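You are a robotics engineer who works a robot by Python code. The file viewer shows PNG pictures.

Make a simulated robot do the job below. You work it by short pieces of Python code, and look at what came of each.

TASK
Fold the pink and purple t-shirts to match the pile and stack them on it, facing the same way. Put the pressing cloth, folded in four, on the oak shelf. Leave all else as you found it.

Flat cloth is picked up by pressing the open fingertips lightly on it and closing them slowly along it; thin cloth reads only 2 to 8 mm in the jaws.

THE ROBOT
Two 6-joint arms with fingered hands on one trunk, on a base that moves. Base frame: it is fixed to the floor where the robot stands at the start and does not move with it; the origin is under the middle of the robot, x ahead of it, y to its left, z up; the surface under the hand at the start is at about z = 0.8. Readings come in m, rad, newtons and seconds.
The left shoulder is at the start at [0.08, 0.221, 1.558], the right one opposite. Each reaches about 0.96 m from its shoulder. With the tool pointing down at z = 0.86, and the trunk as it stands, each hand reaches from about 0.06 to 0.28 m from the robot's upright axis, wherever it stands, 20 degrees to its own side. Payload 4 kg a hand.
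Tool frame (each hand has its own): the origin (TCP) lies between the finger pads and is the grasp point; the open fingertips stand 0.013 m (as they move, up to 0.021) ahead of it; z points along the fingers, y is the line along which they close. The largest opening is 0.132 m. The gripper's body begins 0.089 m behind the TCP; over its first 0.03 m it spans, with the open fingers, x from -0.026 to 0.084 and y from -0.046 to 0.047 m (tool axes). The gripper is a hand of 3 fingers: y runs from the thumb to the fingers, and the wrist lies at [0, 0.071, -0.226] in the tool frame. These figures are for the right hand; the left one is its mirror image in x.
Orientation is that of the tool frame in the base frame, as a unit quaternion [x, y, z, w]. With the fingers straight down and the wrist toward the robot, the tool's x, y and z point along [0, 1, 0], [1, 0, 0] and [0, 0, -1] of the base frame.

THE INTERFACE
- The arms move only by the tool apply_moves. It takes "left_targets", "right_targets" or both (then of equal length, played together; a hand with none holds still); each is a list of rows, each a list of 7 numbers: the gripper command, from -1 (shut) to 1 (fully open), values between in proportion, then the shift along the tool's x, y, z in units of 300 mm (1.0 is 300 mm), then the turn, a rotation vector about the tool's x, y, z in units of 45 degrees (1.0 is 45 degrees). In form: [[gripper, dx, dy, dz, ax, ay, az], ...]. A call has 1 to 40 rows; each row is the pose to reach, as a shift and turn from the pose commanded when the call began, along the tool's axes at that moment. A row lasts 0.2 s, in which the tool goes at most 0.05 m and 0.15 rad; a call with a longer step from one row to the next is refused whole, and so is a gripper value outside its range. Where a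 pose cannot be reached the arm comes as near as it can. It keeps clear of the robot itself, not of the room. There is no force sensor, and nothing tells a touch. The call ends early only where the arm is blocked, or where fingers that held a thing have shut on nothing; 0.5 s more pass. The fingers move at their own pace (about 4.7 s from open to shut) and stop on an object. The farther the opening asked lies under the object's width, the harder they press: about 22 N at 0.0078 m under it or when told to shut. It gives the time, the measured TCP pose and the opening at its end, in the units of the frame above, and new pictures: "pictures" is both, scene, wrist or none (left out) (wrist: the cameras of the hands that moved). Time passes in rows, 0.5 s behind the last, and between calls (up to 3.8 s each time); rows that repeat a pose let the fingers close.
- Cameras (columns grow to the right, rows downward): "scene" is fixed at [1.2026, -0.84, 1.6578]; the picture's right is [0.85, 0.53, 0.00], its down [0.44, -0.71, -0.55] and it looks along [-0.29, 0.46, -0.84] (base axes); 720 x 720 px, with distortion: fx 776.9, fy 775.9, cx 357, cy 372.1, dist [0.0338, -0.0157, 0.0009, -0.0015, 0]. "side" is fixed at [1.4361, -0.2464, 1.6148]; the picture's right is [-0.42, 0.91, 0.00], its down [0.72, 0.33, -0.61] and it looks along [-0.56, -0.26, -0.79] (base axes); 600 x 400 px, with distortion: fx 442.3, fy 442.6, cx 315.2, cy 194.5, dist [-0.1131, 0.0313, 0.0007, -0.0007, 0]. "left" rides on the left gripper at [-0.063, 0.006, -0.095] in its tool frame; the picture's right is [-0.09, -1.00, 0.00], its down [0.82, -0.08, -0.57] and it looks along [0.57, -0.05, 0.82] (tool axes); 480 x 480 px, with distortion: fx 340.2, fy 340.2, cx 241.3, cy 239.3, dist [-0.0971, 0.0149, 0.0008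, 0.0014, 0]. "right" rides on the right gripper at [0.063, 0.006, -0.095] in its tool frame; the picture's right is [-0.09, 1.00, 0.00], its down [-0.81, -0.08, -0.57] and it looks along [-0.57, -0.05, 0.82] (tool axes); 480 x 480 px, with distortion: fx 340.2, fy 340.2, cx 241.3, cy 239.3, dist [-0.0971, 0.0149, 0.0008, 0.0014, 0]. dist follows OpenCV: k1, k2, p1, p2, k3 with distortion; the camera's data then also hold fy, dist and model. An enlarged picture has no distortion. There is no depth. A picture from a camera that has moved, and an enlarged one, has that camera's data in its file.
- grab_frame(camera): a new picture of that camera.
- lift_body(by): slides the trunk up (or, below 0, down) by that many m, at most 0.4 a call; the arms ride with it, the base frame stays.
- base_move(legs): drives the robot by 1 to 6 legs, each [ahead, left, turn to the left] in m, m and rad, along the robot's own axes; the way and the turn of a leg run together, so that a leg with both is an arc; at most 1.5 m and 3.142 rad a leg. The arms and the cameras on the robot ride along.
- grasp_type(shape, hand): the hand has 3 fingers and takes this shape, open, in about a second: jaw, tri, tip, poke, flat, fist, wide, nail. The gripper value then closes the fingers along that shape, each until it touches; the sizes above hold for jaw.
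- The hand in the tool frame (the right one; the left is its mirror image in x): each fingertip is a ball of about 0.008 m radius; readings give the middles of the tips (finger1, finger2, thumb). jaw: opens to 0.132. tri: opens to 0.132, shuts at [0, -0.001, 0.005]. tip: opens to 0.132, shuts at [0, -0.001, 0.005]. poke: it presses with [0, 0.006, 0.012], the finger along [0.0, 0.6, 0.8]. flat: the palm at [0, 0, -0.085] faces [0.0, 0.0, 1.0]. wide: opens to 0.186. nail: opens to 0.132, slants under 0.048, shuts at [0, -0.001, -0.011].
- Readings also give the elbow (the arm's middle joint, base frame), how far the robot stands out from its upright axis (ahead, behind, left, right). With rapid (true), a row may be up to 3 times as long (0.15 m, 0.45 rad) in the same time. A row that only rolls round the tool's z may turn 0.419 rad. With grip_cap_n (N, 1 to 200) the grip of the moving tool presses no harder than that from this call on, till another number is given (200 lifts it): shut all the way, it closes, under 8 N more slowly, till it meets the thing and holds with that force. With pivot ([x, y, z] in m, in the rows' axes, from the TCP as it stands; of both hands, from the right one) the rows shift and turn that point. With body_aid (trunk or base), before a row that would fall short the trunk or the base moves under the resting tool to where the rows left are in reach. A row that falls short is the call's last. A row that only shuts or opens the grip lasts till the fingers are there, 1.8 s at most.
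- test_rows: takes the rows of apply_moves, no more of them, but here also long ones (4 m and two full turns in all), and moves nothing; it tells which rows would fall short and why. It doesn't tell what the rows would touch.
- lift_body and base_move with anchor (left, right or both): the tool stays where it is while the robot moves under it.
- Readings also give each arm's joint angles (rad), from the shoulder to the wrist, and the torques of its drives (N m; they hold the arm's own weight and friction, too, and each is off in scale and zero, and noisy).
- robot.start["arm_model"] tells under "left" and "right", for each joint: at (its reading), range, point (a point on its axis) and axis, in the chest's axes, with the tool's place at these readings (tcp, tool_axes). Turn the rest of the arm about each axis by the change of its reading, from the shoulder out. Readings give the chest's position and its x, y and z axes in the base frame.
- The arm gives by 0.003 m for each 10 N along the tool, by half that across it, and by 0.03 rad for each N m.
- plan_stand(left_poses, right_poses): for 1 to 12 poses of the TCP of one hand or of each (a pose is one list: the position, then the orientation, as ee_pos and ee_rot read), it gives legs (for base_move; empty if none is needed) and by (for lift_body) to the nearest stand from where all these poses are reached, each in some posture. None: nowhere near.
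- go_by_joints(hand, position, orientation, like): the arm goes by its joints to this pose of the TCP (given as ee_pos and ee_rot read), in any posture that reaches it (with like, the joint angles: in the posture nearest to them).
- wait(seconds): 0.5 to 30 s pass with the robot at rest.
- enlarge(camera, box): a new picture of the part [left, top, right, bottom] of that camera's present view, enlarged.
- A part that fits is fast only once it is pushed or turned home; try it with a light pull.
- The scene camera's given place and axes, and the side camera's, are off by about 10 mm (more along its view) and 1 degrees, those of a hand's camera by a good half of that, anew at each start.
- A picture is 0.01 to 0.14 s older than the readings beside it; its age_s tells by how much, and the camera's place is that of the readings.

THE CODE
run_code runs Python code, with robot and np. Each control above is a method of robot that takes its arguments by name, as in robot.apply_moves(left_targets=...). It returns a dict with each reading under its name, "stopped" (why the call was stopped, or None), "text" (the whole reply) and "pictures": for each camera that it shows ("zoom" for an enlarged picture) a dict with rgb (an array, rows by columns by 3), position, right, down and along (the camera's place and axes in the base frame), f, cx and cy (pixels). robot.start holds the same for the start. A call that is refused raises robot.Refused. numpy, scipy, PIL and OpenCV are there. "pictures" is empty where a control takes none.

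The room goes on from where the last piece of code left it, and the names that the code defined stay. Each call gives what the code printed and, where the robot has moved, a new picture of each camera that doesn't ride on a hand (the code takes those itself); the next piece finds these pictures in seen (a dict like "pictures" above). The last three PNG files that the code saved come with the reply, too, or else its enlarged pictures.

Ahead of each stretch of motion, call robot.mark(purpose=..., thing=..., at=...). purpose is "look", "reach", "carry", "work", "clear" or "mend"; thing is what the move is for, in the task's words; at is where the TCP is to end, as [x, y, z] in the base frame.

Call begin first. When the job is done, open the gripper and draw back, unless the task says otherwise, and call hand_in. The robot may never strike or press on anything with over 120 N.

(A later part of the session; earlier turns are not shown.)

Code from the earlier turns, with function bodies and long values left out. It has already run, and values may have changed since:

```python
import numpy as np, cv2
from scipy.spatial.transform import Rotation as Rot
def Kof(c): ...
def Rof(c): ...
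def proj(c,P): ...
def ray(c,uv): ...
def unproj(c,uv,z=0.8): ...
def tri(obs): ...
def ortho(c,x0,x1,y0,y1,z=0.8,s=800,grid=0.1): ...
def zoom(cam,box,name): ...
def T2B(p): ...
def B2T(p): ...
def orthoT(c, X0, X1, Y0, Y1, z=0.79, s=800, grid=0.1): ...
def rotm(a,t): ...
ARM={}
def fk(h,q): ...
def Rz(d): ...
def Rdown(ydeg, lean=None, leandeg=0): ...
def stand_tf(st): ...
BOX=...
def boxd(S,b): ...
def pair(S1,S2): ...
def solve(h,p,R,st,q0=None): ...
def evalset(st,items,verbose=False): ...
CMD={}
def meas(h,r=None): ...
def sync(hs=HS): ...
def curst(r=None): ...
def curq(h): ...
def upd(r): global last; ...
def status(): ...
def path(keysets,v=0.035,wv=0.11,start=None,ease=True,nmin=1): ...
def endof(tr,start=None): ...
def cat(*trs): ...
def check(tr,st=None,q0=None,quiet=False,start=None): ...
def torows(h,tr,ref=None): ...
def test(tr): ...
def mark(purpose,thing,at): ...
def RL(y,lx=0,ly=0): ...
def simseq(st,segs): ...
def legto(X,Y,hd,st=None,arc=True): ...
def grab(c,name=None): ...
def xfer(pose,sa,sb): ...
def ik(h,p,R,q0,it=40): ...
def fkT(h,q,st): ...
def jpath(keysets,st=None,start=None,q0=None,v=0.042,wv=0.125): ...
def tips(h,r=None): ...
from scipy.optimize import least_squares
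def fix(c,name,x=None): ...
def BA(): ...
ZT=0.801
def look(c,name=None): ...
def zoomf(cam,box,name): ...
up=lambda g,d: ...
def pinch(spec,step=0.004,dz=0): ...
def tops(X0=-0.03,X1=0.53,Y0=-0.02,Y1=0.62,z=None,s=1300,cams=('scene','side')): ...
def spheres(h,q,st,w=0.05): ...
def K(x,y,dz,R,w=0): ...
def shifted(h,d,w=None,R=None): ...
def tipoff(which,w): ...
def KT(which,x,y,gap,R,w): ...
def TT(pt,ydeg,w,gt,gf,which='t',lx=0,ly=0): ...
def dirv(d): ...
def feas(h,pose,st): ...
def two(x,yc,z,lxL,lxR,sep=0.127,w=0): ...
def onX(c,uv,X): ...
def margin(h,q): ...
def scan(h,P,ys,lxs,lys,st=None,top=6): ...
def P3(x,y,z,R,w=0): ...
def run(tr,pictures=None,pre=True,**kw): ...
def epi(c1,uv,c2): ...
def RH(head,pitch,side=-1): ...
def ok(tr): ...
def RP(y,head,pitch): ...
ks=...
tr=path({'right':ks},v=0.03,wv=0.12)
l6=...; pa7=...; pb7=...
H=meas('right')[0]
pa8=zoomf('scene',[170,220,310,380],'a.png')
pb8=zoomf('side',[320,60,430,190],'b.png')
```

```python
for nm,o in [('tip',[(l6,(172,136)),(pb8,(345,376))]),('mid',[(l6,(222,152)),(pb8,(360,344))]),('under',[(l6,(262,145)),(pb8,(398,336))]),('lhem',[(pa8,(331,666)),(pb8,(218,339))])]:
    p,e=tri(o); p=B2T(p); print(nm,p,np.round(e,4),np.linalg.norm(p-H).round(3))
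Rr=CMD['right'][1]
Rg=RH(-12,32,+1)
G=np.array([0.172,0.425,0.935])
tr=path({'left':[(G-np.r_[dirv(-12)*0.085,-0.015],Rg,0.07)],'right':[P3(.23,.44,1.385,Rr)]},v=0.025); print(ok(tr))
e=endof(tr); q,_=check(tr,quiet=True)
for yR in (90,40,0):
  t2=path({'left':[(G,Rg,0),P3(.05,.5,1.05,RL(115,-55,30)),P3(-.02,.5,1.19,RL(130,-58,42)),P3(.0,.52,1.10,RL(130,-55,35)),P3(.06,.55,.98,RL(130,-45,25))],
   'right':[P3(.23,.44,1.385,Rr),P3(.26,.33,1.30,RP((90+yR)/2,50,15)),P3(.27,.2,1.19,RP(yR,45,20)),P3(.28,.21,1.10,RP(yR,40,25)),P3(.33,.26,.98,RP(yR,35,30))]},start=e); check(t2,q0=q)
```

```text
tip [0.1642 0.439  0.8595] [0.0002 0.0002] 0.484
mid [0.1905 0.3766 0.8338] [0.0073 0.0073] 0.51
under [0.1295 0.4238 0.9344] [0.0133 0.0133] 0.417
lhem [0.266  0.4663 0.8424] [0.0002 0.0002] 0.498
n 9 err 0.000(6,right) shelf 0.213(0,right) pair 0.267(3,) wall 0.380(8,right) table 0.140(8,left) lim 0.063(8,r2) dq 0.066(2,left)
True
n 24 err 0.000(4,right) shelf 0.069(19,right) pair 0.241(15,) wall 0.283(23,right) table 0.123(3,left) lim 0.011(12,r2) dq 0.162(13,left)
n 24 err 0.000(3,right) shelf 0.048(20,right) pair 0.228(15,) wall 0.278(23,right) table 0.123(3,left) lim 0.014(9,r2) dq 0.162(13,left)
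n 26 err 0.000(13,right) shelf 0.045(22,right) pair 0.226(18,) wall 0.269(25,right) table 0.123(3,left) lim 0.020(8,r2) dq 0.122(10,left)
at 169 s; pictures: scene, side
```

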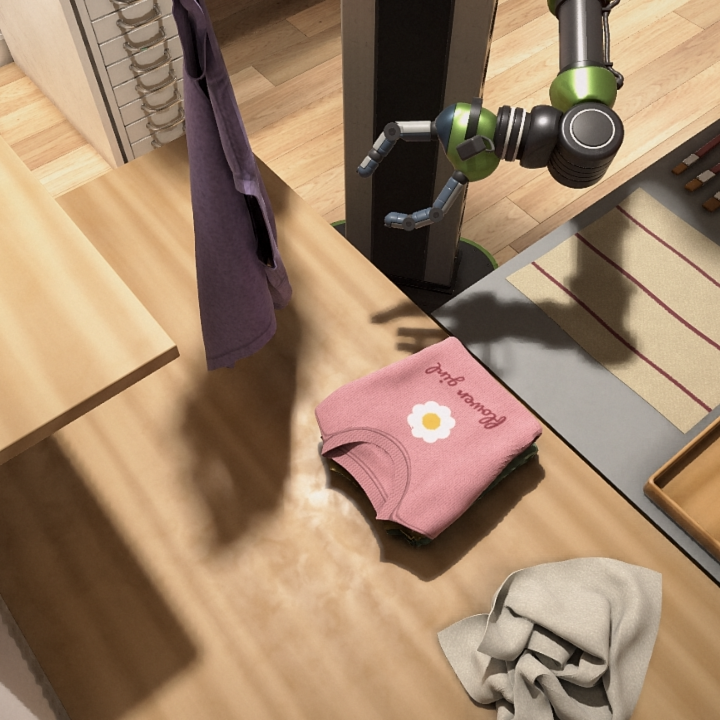

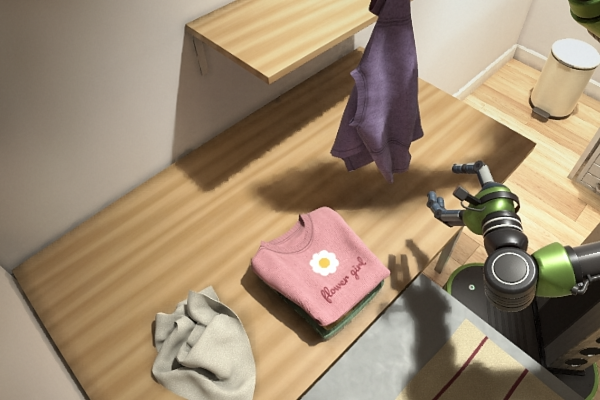

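```python
mark('reach','purple t-shirt',G)
run(tr); status(); l6=look('left','l.png'); pb8=zoomf('side',[330,60,470,200],'b.png')
```

```text
left pos [0.0865 0.4432 0.9494] err [-2.3  0.6 -0.6] rot err 0.4 w 0.0695 q [-0.11 -0.17  1.46  1.17 -1.41  0.14]
right pos [0.2291 0.4418 1.3836] err [-0.9  1.8 -1.4] rot err 0.4 w 0.0055 q [-0.39  0.08  2.51 -0.44 -1.79 -0.55]
stand [-0.267  0.18  36.661  1.58 ] t 171.9
at 172 s; pictures: scene, side, l.png, b.png
```

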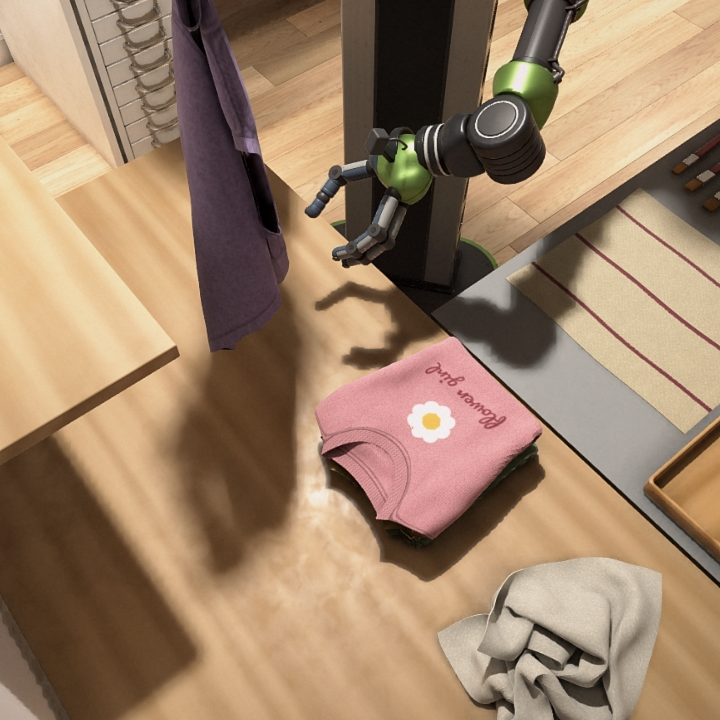

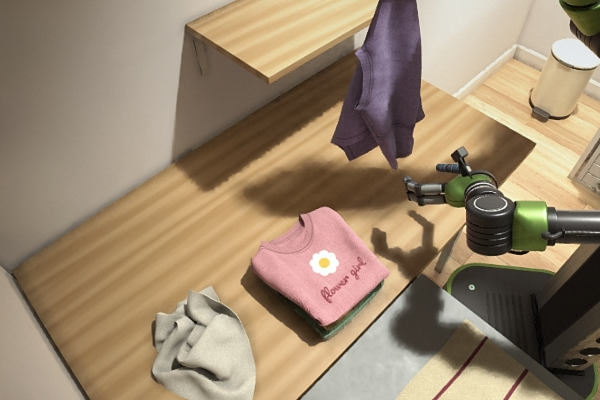

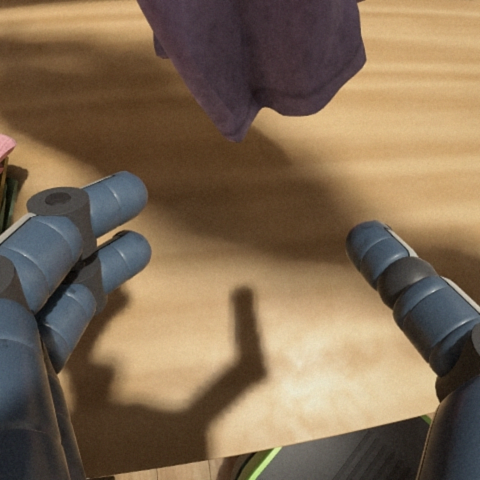

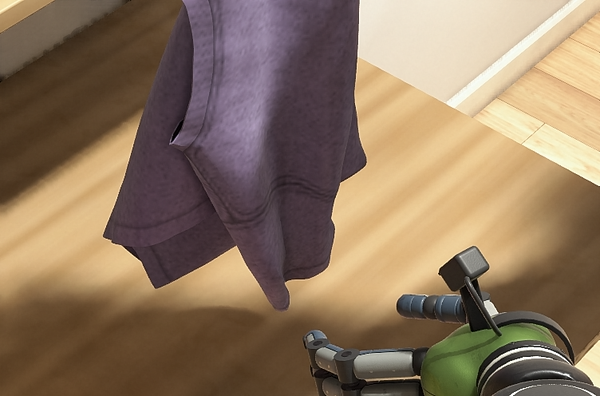

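```python
for a,b in [((236,142),(284,310)),((310,114),(318,275)),((365,62),(333,228))]:
    p,e=tri([(l6,a),(pb8,b)]); print(B2T(p),np.round(e,4))
tipP=B2T(tri([(l6,(236,142)),(pb8,(284,310))])[0])
G=tipP+np.array([0.012,-0.006,0.02])
t1=path({'left':[(G-np.r_[dirv(-12)*0.03,0],Rg,0.06),(G,Rg,0.05)]},v=0.02)
rows=[(G,Rg,max(0,0.05-0.005*k)) for k in range(1,11)]; rows+=[rows[-1]]*2
tr=cat(t1,{'left':rows})
if ok(tr):
    run(tr); status(); l6=look('left','l.png'); pb8=zoomf('side',[330,60,470,200],'b.png')
```

```text
[0.1623 0.4341 0.9064] [0.0005 0.0005]
[0.1594 0.3991 0.9253] [0.003 0.003]
[0.167  0.3768 0.9526] [0.0012 0.0012]
n 19 err 0.000(7,left) shelf 0.224(6,left) pair 0.261(6,) wall 0.375(0,right) table 0.116(5,left) lim 0.614(0,l4) dq 0.074(2,left)
left pos [0.1725 0.428  0.9254] err [-1.8 -0.1 -1. ] rot err 0.4 w 0.0084 q [-0.27  0.05  1.14  1.23 -1.24  0.11]
right pos [0.2293 0.4416 1.3836] err [-0.7  1.6 -1.4] rot err 0.4 w 0.0055 q [-0.39  0.08  2.51 -0.44 -1.79 -0.55]
stand [-0.267  0.18  36.661  1.58 ] t 176.8
at 177 s; pictures: scene, side, l.png, b.png
```

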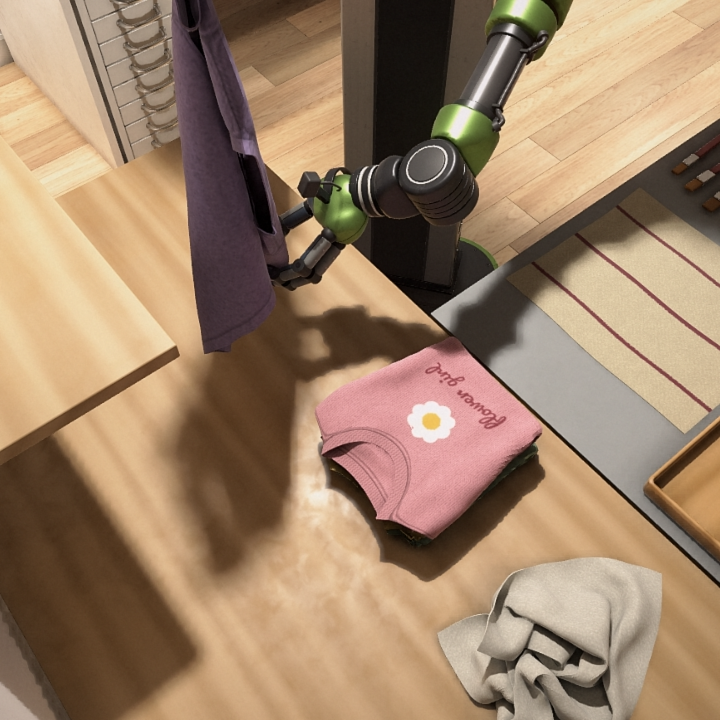

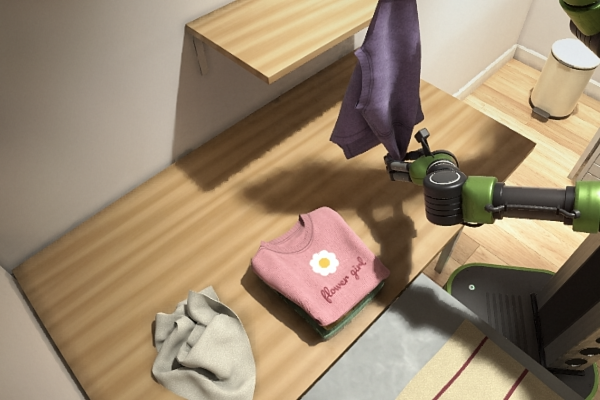

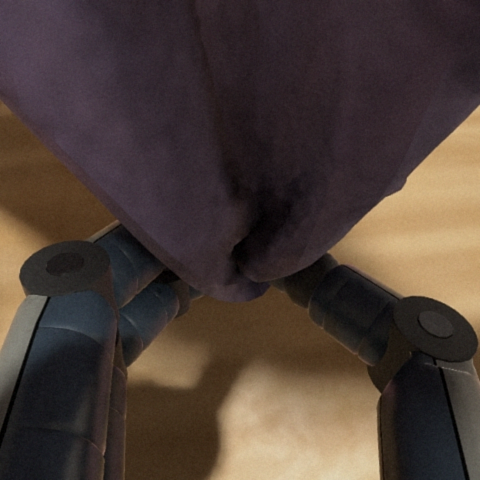

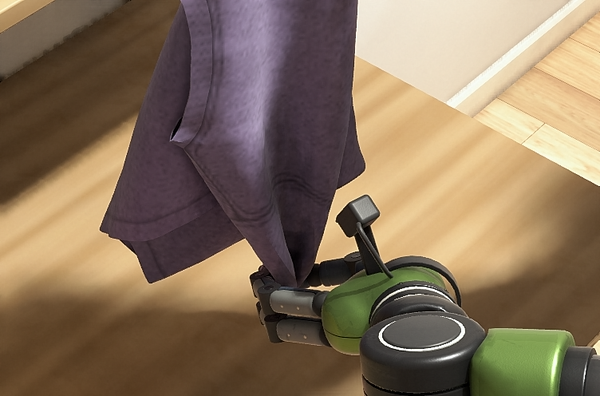

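```python
mark('work','purple t-shirt',(0.27,0.2,1.2))
tr=path({'left':[P3(.10,.50,1.0,RL(95,-56,22)),P3(.03,.54,1.12,RL(120,-57,36)),P3(.0,.55,1.20,RL(135,-58,44))],
 'right':[P3(.255,.41,1.34,RP(60,58,12)),P3(.275,.30,1.26,RP(15,66,16)),P3(.275,.21,1.20,RP(-30,70,22))]},v=0.035,wv=0.12)
if ok(tr):
    run(tr); upd(robot.wait(seconds=0.6)); status(); pa7=zoomf('scene',[0,0,460,420],'a.png'); pb7=zoomf('side',[330,0,560,240],'b.png')
```

```text
n 22 err 0.032(21,right) shelf 0.075(21,right) pair 0.267(0,) wall 0.303(21,right) table 0.119(0,left) lim 0.000(13,r4) dq 0.124(4,right)
right hand would fall short: row 15, 16, 17, 18, 19, 20, 21, 22 (row 15: joint 5 at its end (1 is at the shoulder); short by 0.009 m and 0.052 rad; the last pose is in reach with the trunk moved by -0.25 m; with body_aid the robot looks for a place from which the rows are in reach)
left fingertips at the last pose, as now bent (base frame): [[0.973, -0.252, 1.193], [0.961, -0.232, 1.19], [0.965, -
at 177 s; pictures: scene, side
```

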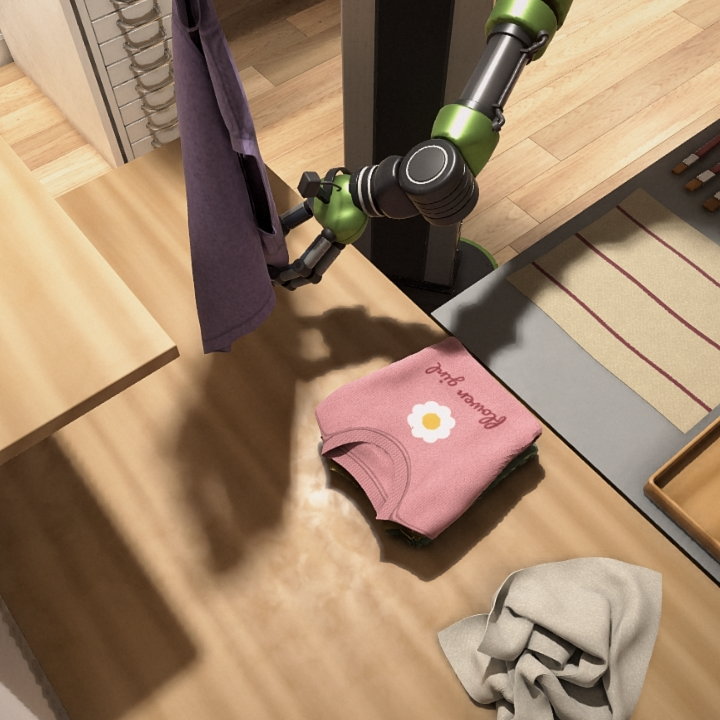

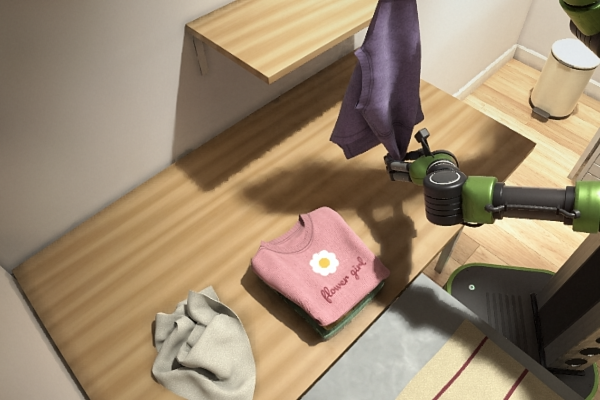

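```python
def elbowclear(h,q):
    e=fk(h,q)[2][2]; return np.hypot(max(e[0]-0.0,0),max(abs(e[1])-0.06,0))-0.07
def opt(h,P,Rpref,q0,st=None,wroll=1.0,wlean=1.0,w=0.0,shelf=0.025,other=None,mg=0.22):
    st=st or curst(); A=ARM[h]; P=np.array(P,float)
    def f(q):
        p,R=fkT(h,q,st); rv=Rot.from_matrix(Rpref.T@R).as_rotvec(); m=np.minimum(q-A['rng'][:,0],A['rng'][:,1]-q); S=spheres(h,q,st,w)
        r=[*(p-P)*300,*(rv*[wlean,wlean,wroll]),*(np.maximum(mg-m,0)*12),max(0.35-abs(q[4]),0)*8,max(0.03-elbowclear(h,q),0)*100,max(shelf-boxd(S,BOX['shelf']),0)*100,*(0.03*(q-q0))]
        if other is not None: r.append(max(0.025-pair(S,other),0)*100)
        return np.array(r)
    q=least_squares(f,q0,max_nfev=60).x; p,R=fkT(h,q,st); dev=np.degrees(Rot.from_matrix(Rpref.T@R).magnitude())
    if np.linalg.norm(p-P)>0.003: print('opt miss',h,P,np.linalg.norm(p-P).round(3))
    return (P,R,w),q,dev
def optkeys(h,keys,q0=None,st=None,**kw):
    q=curq(h) if q0 is None else q0; out=[]; devs=[]
    for P,R,w in keys:
        k,q,d=opt(h,P,R,q,st,w=w,**kw); out.append(k); devs.append(round(d))
    print(h,'dev',devs,'q',q.round(2)); return out
kR=optkeys('right',[P3(.255,.41,1.34,RP(60,58,12)),P3(.275,.30,1.26,RP(15,55,16)),P3(.275,.21,1.20,RP(-30,50,22))])
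kL=optkeys('left',[P3(.10,.50,1.0,RL(95,-56,22)),P3(.03,.54,1.12,RL(120,-57,36)),P3(.0,.55,1.20,RL(135,-58,44))])
tr=path({'left':kL,'right':kR},v=0.035,wv=0.12)
if ok(tr):
    run(tr); upd(robot.wait(seconds=0.6)); status(); pa7=zoomf('scene',[0,0,460,420],'a.png'); pb7=zoomf('side',[330,0,560,240],'b.png')
```

```text
right dev [35, 11, 5] q [ 0.78 -0.32  2.23  1.23 -1.79  0.37]
left dev [0, 5, 0] q [ 0.45 -0.13  1.8   1.99 -1.77  1.62]
n 23 err 0.000(0,right) shelf 0.095(22,right) pair 0.235(5,) wall 0.322(22,right) table 0.119(0,left) lim 0.068(0,r2) dq 0.191(12,right)
left pos [0.0008 0.5497 1.1994] err [ 0.8 -0.3 -0.6] rot err 0.3 w 0.008 q [ 0.45 -0.13  1.8   1.99 -1.78  1.63]
right pos [0.2747 0.2112 1.1997] err [-0.3  1.2 -0.3] rot err 0.5 w 0.0038 q [ 0.78 -0.32  2.24  1.22 -1.79  0.38]
stand [-0.267  0.18  36.661  1.58 ] t 183.0
at 183 s; pictures: scene, side, a.png, b.png
```

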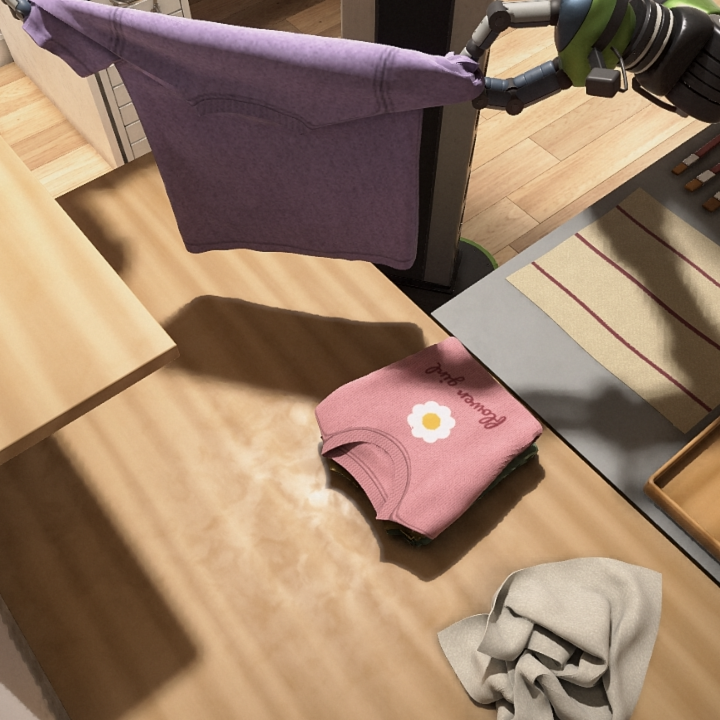

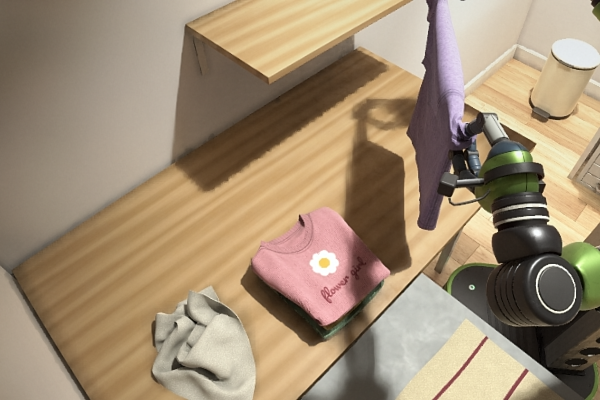

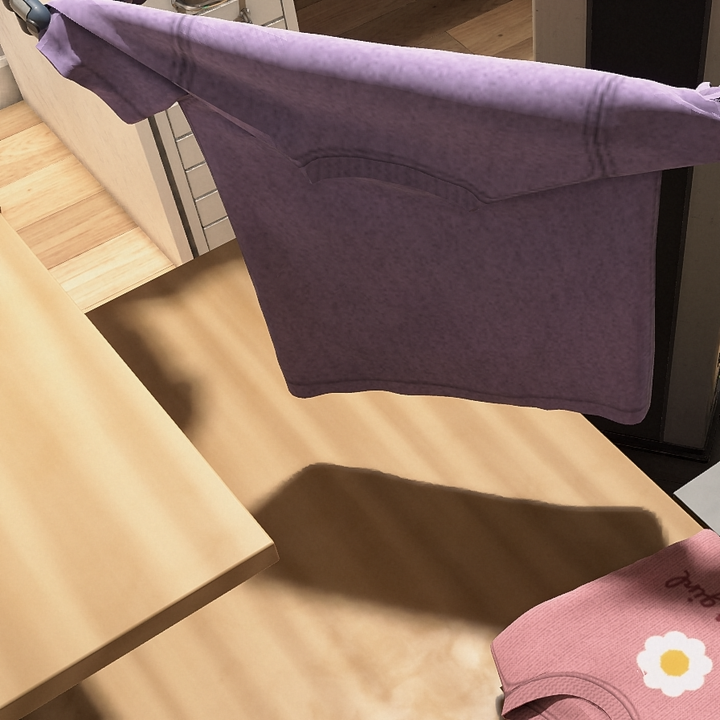

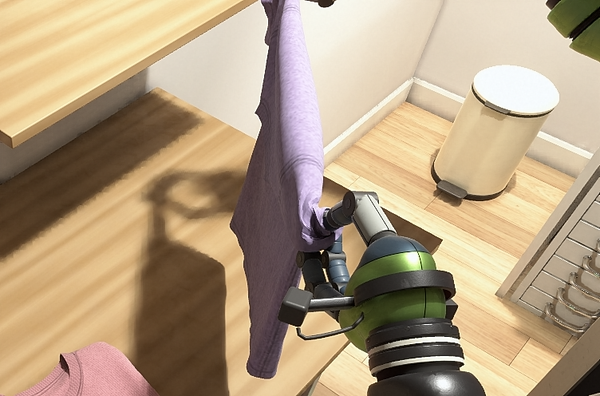

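```python
mark('carry','purple t-shirt',(0.42,0.18,0.9))
kR=optkeys('right',[P3(.235,.175,1.14,RP(-35,55,25)),P3(.325,.175,1.025,RP(-50,45,28)),P3(.42,.18,.905,RP(-65,40,32))])
kL=optkeys('left',[P3(.02,.545,1.14,RL(130,-55,42)),P3(.115,.55,1.03,RL(125,-52,35)),P3(.21,.535,.925,RL(120,-50,25))])
tr=path({'left':kL,'right':kR},v=0.028,wv=0.12)
e=endof(tr)
t2={'left':[(e['left'][0],e['left'][1],0.0055*k) for k in range(1,7)],'right':[e['right']]*6}
t3=path({'left':[P3(.14,.52,.97,RL(115,-38,18),0.034)],'right':[e['right']]},start=endof(t2))
tr=cat(tr,t2,t3)
if ok(tr):
    run(tr); status(); tops(-0.05,0.5,0.0,0.62); 
```

```text
right dev [36, 0, 0] q [ 0.78  0.21  0.8   1.36 -1.4   0.02]
left dev [2, 0, 4] q [-0.03  0.54  0.25  1.67 -1.42  0.31]
n 30 err 0.000(16,left) shelf 0.014(14,right) pair 0.236(3,) wall 0.180(18,right) table 0.086(18,right) lim 0.192(4,r2) dq 0.299(26,left)
left pos [0.1393 0.5192 0.9692] err [-0.7 -0.8 -0.8] rot err 0.4 w 0.033 q [-0.    0.09  1.27  1.34 -1.47  0.93]
right pos [0.4198 0.1801 0.9047] err [-0.2  0.1 -0.3] rot err 0.5 w 0.0038 q [ 0.77  0.2   0.83  1.35 -1.4   0.04]
stand [-0.267  0.18  36.661  1.58 ] t 192.4
at 192 s; pictures: scene, side, a.png, b.png
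```

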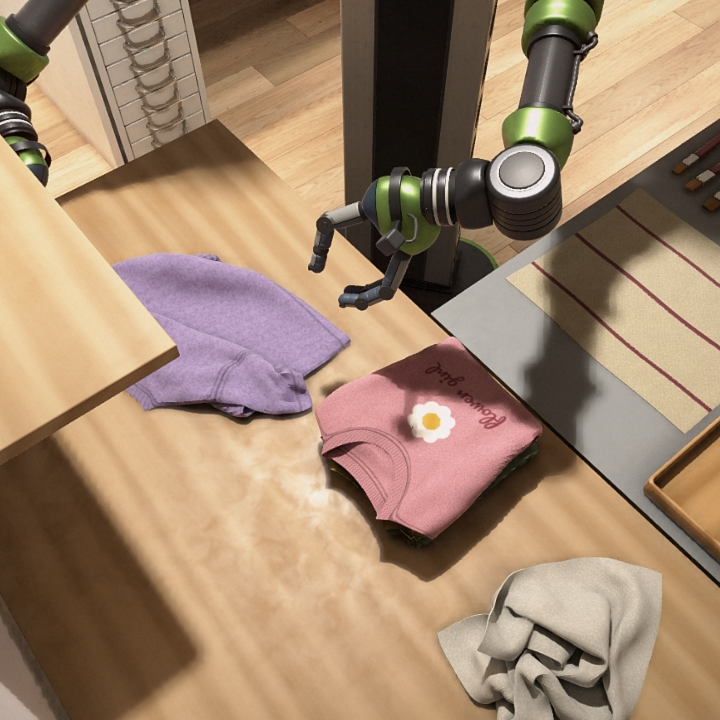

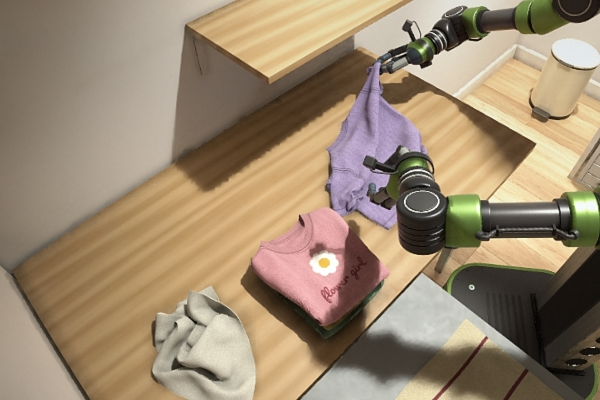

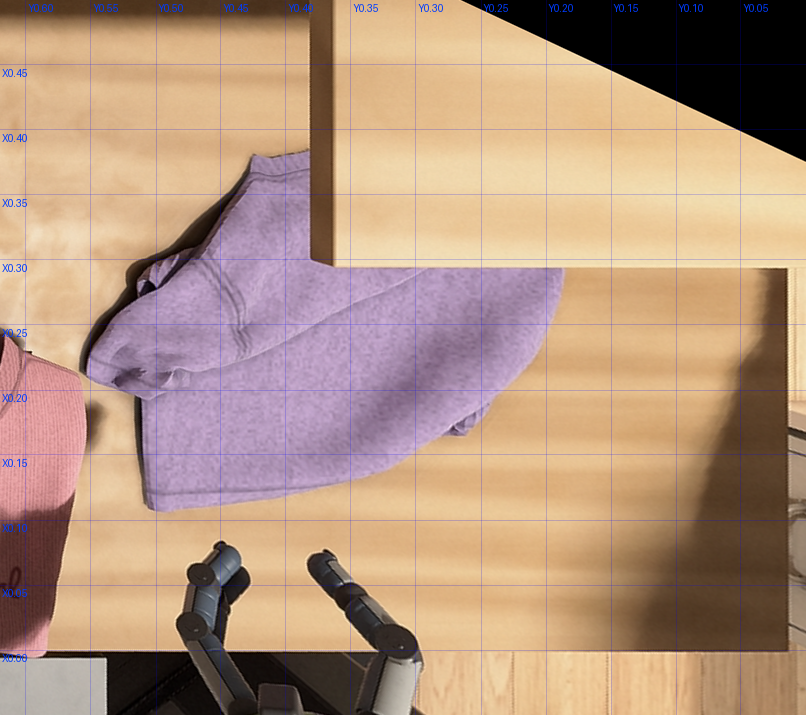

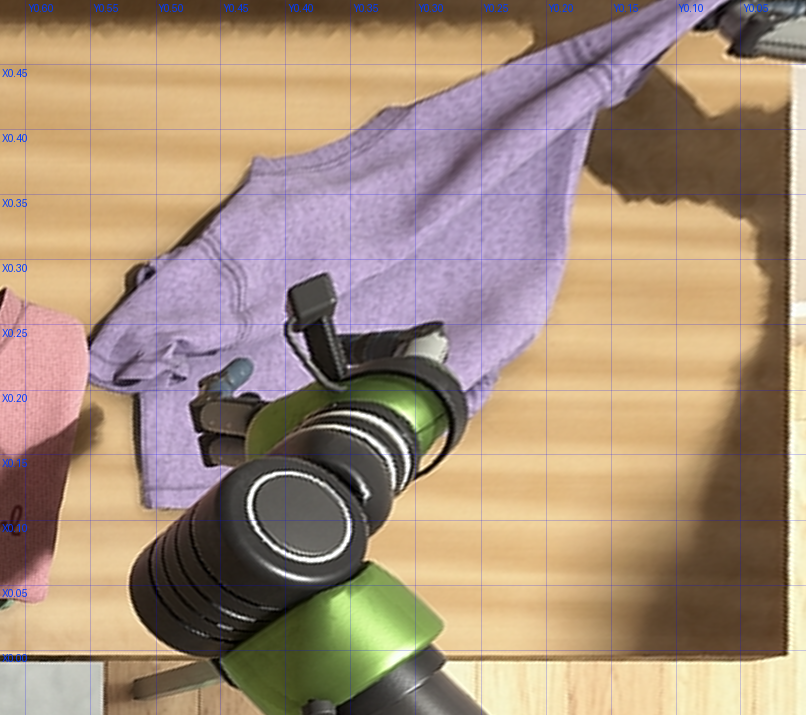

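```python
pa8=zoomf('scene',[150,220,290,330],'a.png'); l6=look('left','l.png'); pb8=zoomf('side',[350,50,450,170],'b.png')
```

```text
at 192 s; pictures: a.png, l.png, b.png
```

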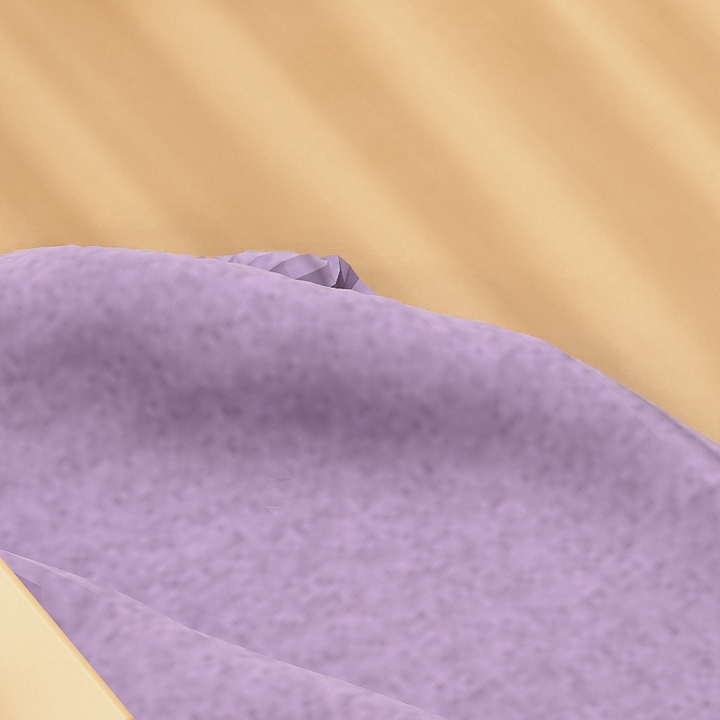

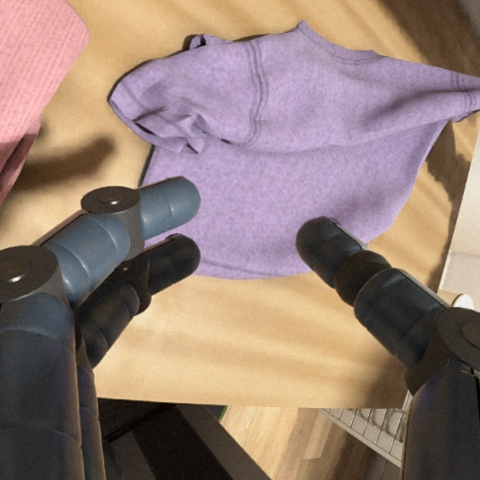

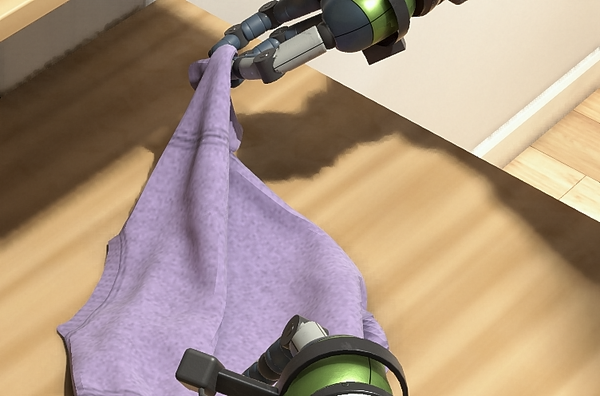

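```python
status()
look('scene','s.png')
tops(0.0,0.62,0.0,0.65,ZT,1200)
```

```text
left pos [0.1393 0.5192 0.9692] err [-0.7 -0.8 -0.8] rot err 0.4 w 0.033 q [-0.    0.09  1.27  1.34 -1.47  0.93]
right pos [0.4198 0.1801 0.9047] err [-0.2  0.1 -0.3] rot err 0.5 w 0.0038 q [ 0.77  0.2   0.83  1.35 -1.4   0.04]
stand [-0.267  0.18  36.661  1.58 ] t 192.4
at 192 s; pictures: s.png, a.png, b.png
```

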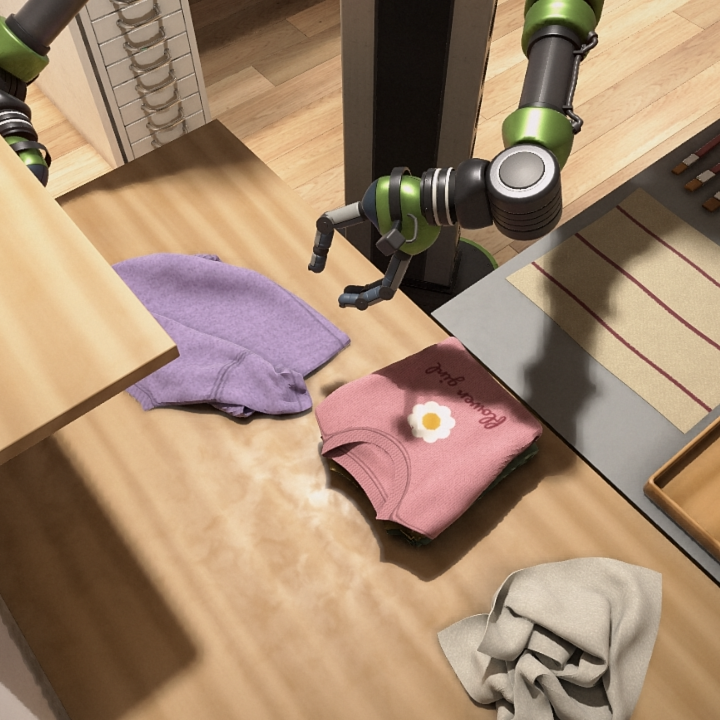

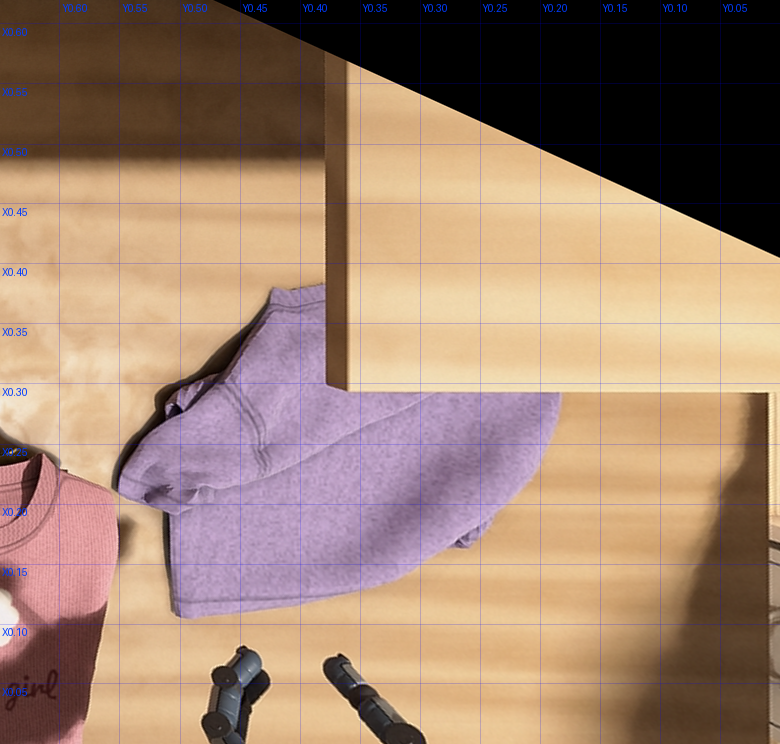

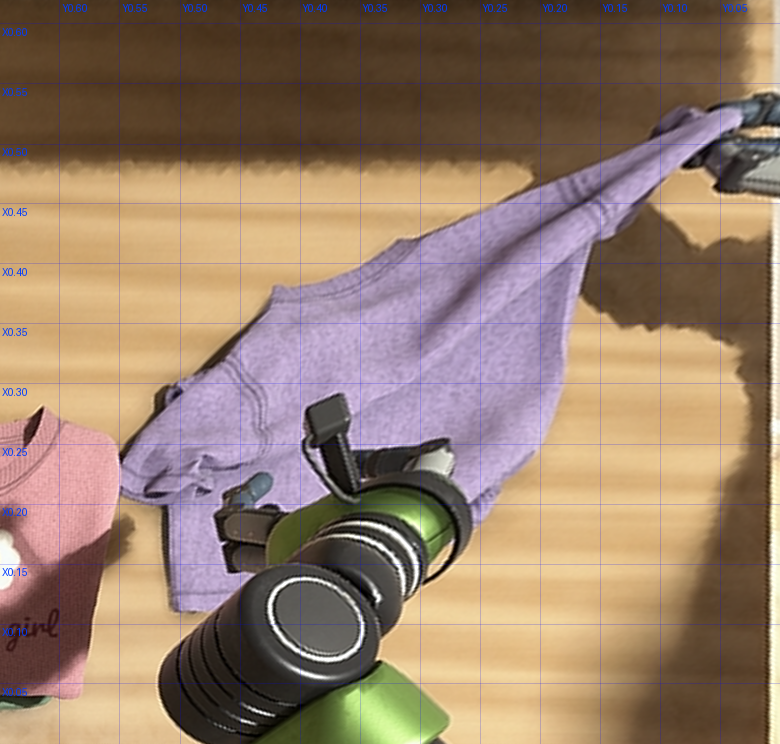

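```python
import inspect
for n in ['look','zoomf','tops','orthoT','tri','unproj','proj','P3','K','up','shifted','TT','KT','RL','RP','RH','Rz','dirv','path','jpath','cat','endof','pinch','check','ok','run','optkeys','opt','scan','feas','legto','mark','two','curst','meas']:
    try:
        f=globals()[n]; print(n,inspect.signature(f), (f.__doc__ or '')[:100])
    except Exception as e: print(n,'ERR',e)
look('left','l.png'); look('right','r.png'); look('side','sd.png')
```

```text
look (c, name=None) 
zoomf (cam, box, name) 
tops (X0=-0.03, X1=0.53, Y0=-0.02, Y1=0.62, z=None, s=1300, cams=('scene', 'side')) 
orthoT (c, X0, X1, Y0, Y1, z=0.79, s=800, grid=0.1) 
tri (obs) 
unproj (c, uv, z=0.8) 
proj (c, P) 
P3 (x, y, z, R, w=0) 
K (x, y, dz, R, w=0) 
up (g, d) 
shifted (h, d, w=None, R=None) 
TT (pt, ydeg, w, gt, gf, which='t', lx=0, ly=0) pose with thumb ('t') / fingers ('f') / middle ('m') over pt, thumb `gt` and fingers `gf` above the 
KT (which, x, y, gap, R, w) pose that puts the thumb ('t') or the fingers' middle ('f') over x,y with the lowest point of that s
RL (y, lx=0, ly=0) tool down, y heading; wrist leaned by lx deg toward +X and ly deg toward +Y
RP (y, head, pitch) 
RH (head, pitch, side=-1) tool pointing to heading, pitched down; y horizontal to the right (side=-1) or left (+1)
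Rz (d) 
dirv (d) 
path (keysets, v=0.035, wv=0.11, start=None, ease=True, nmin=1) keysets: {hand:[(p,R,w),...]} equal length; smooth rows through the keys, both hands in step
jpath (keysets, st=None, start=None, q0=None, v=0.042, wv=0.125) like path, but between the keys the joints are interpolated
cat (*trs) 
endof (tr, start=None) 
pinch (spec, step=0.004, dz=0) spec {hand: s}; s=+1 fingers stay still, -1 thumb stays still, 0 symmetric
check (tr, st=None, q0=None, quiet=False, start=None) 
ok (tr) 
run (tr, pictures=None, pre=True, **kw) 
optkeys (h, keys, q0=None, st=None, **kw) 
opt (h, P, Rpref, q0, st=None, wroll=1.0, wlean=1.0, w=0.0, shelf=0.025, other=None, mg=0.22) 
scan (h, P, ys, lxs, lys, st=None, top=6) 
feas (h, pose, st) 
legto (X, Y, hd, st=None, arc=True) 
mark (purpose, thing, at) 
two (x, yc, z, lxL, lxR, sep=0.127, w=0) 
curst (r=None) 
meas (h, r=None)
at 192 s; pictures: l.png, r.png, sd.png
```

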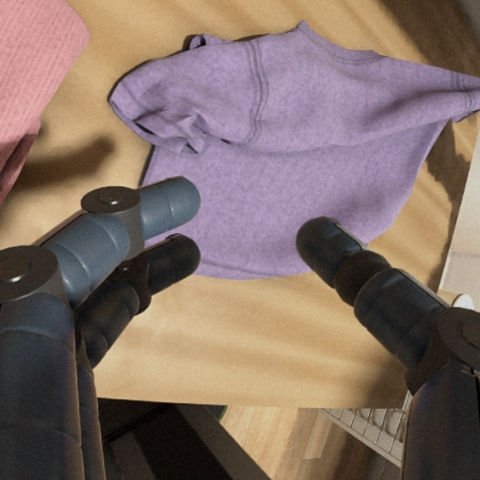

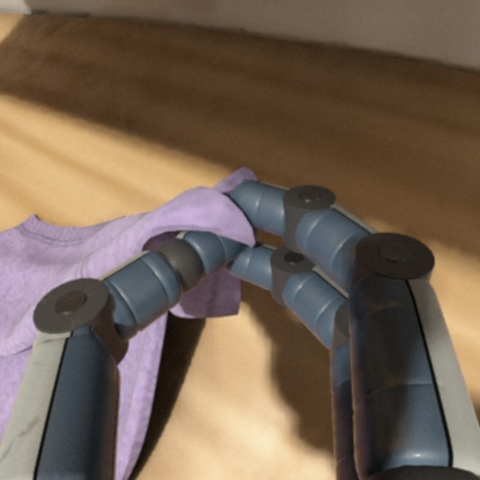

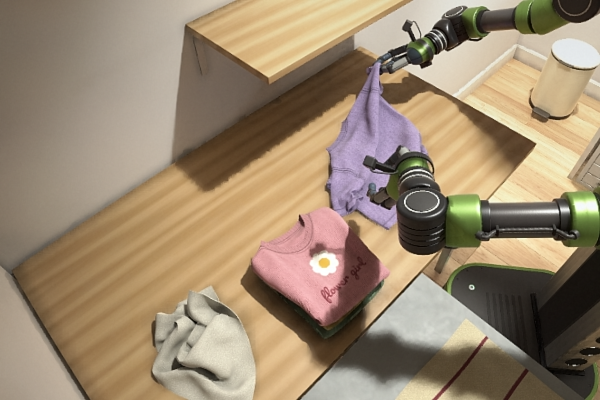

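```python
zoomf('scene',[100,200,360,460],'z1.png')
zoomf('side',[300,40,500,240],'z2.png')
zoomf('left',[80,0,480,300],'z3.png')
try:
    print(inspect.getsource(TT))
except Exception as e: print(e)
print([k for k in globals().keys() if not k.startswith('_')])
```

```text
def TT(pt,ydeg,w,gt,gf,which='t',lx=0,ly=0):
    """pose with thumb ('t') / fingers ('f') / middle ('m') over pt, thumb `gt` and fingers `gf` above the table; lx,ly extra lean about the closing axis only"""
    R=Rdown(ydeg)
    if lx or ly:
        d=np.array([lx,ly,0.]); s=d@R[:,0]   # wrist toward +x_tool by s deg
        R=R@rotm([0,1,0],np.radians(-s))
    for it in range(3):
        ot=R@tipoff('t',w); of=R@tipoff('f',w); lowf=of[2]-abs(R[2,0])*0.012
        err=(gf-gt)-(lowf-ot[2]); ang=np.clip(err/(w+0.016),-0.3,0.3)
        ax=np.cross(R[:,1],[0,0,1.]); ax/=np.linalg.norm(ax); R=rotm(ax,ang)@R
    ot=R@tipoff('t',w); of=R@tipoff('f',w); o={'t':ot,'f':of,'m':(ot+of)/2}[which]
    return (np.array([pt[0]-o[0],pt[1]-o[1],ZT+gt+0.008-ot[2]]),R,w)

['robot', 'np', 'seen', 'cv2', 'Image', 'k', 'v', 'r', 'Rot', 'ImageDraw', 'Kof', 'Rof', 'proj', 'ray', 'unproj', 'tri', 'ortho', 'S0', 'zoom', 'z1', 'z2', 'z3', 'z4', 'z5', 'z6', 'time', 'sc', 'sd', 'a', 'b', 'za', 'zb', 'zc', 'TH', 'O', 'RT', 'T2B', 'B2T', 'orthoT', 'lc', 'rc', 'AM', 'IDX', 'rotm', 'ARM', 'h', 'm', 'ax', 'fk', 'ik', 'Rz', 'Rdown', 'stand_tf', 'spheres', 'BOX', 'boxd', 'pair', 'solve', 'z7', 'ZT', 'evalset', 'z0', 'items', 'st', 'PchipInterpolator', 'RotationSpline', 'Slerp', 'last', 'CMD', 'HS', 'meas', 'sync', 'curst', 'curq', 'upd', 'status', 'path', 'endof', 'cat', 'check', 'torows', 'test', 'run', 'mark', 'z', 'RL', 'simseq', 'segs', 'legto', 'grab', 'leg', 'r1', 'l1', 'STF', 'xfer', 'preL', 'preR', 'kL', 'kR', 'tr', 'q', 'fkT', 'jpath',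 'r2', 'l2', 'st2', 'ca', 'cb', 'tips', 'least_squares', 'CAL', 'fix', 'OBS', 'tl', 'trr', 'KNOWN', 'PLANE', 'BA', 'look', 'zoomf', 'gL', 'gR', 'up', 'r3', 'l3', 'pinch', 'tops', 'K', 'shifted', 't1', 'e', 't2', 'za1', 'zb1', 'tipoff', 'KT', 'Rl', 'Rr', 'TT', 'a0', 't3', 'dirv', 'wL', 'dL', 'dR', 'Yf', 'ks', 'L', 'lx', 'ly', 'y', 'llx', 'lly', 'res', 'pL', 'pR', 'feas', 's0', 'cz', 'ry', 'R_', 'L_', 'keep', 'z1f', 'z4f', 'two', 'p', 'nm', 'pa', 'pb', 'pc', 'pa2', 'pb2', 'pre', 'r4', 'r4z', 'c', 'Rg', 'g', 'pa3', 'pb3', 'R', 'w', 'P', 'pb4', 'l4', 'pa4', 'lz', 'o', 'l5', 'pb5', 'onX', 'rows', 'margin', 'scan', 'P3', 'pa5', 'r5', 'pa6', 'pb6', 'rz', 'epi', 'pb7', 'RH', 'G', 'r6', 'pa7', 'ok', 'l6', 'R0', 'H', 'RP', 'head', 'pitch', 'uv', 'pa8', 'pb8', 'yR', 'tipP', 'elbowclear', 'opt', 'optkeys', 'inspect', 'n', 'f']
at 192 s; pictures: z1.png, z2.png, z3.png
```

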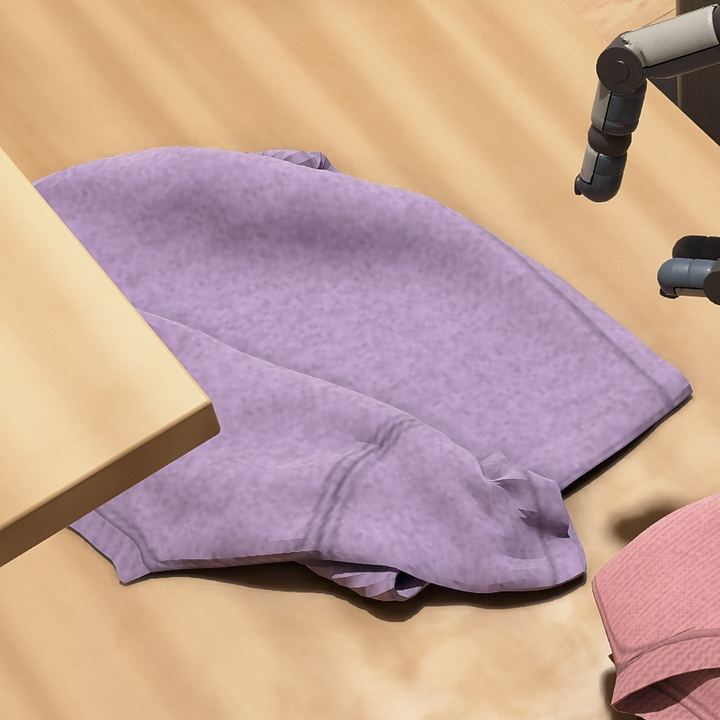

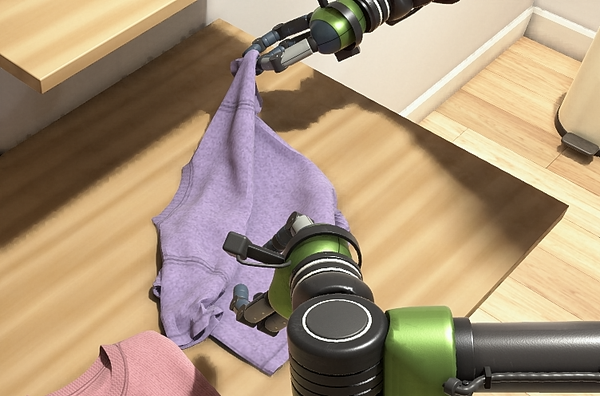

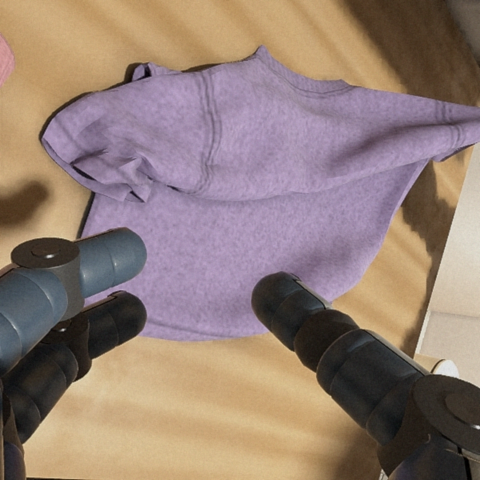

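```python
st0=curst()
for cz in (1.58,1.50,1.42):
    st=(*st0[:3],cz)
    print(cz,'L',[feas('left',p,st) for p in [P3(0.16,0.26,0.92,RL(125,-22,0)),P3(0.175,0.26,0.815,RL(125,-10,0)),P3(0.175,0.26,0.815,RL(125,-20,5)),P3(0.07,0.27,1.0,RL(100,-15,10)),P3(0.04,0.2,0.83,RL(100,-10,20)),P3(0.125,0.49,0.815,RL(100,-5,0)),P3(0.04,0.5,1.0,RL(100,-10,0))]])
    print(cz,'R',[feas('right',p,st) for p in [CMD['right'],P3(0.40,0.12,0.83,RL(-75,-25,0)),P3(0.40,0.12,0.83,RL(-75,-25,-15)),P3(0.22,0.53,0.815,RL(-60,-10,-15)),P3(0.40,0.55,0.98,RL(-70,-35,-25)),P3(0.40,0.33,0.84,RL(-80,-20,0))]])
```

```text
1.58 L ['1.00/0', '0.59/2', '0.65/2', '0.73/4', '1.01/2', '0.54/2', '0.25/4']
1.58 R ['0.61/4', '0.93/4', '0.74/2', 'X2', '0.85/2', '0.70/2']
1.5 L ['0.91/5', '1.02/5', '1.06/0', '0.57/2', '0.93/4', '0.55/4', '0.09/4']
1.5 R ['0.54/4', '0.72/4', '0.59/4', '0.95/2', '1.19/2', '1.01/4']
1.42 L ['0.71/2', '0.83/5', '1.05/5', '0.40/2', '0.81/4', '0.36/4', 'X4']
1.42 R ['0.47/4', '0.54/4', '0.45/4', '0.92/4', '1.07/4', '0.80/4']
at 192 s; pictures: none, as the robot has not moved
```

```python
tr=path({'left':[P3(0.135,0.38,0.955,RL(120,-28,10),0.034),P3(0.15,0.265,0.905,RL(125,-22,2),0.034)]})
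if ok(tr):
    mark('reach','purple t-shirt, right hem corner',(0.175,0.255,0.815))
    run(tr); status()
    l=look('left','l.png')
    orthoT(l,0.05,0.35,0.1,0.42,z=ZT+0.005,s=2200,grid=0.05).save('a.png')
```

```text
n 10 err 0.000(7,left) shelf 0.054(0,right) pair 0.148(9,) wall 0.175(0,right) table 0.087(0,right) lim 0.566(0,l4) dq 0.119(6,left)
left pos [0.1482 0.2651 0.9038] err [-1.8  0.1 -1.2] rot err 0.3 w 0.033 q [-0.84  0.01  1.35  0.82 -0.61  1.76]
right pos [0.42   0.18   0.9046] err [-0.  -0.  -0.4] rot err 0.5 w 0.0038 q [ 0.77  0.2   0.83  1.35 -1.39  0.04]
stand [-0.267  0.18  36.661  1.58 ] t 195.5
at 196 s; pictures: scene, side, l.png, a.png
```

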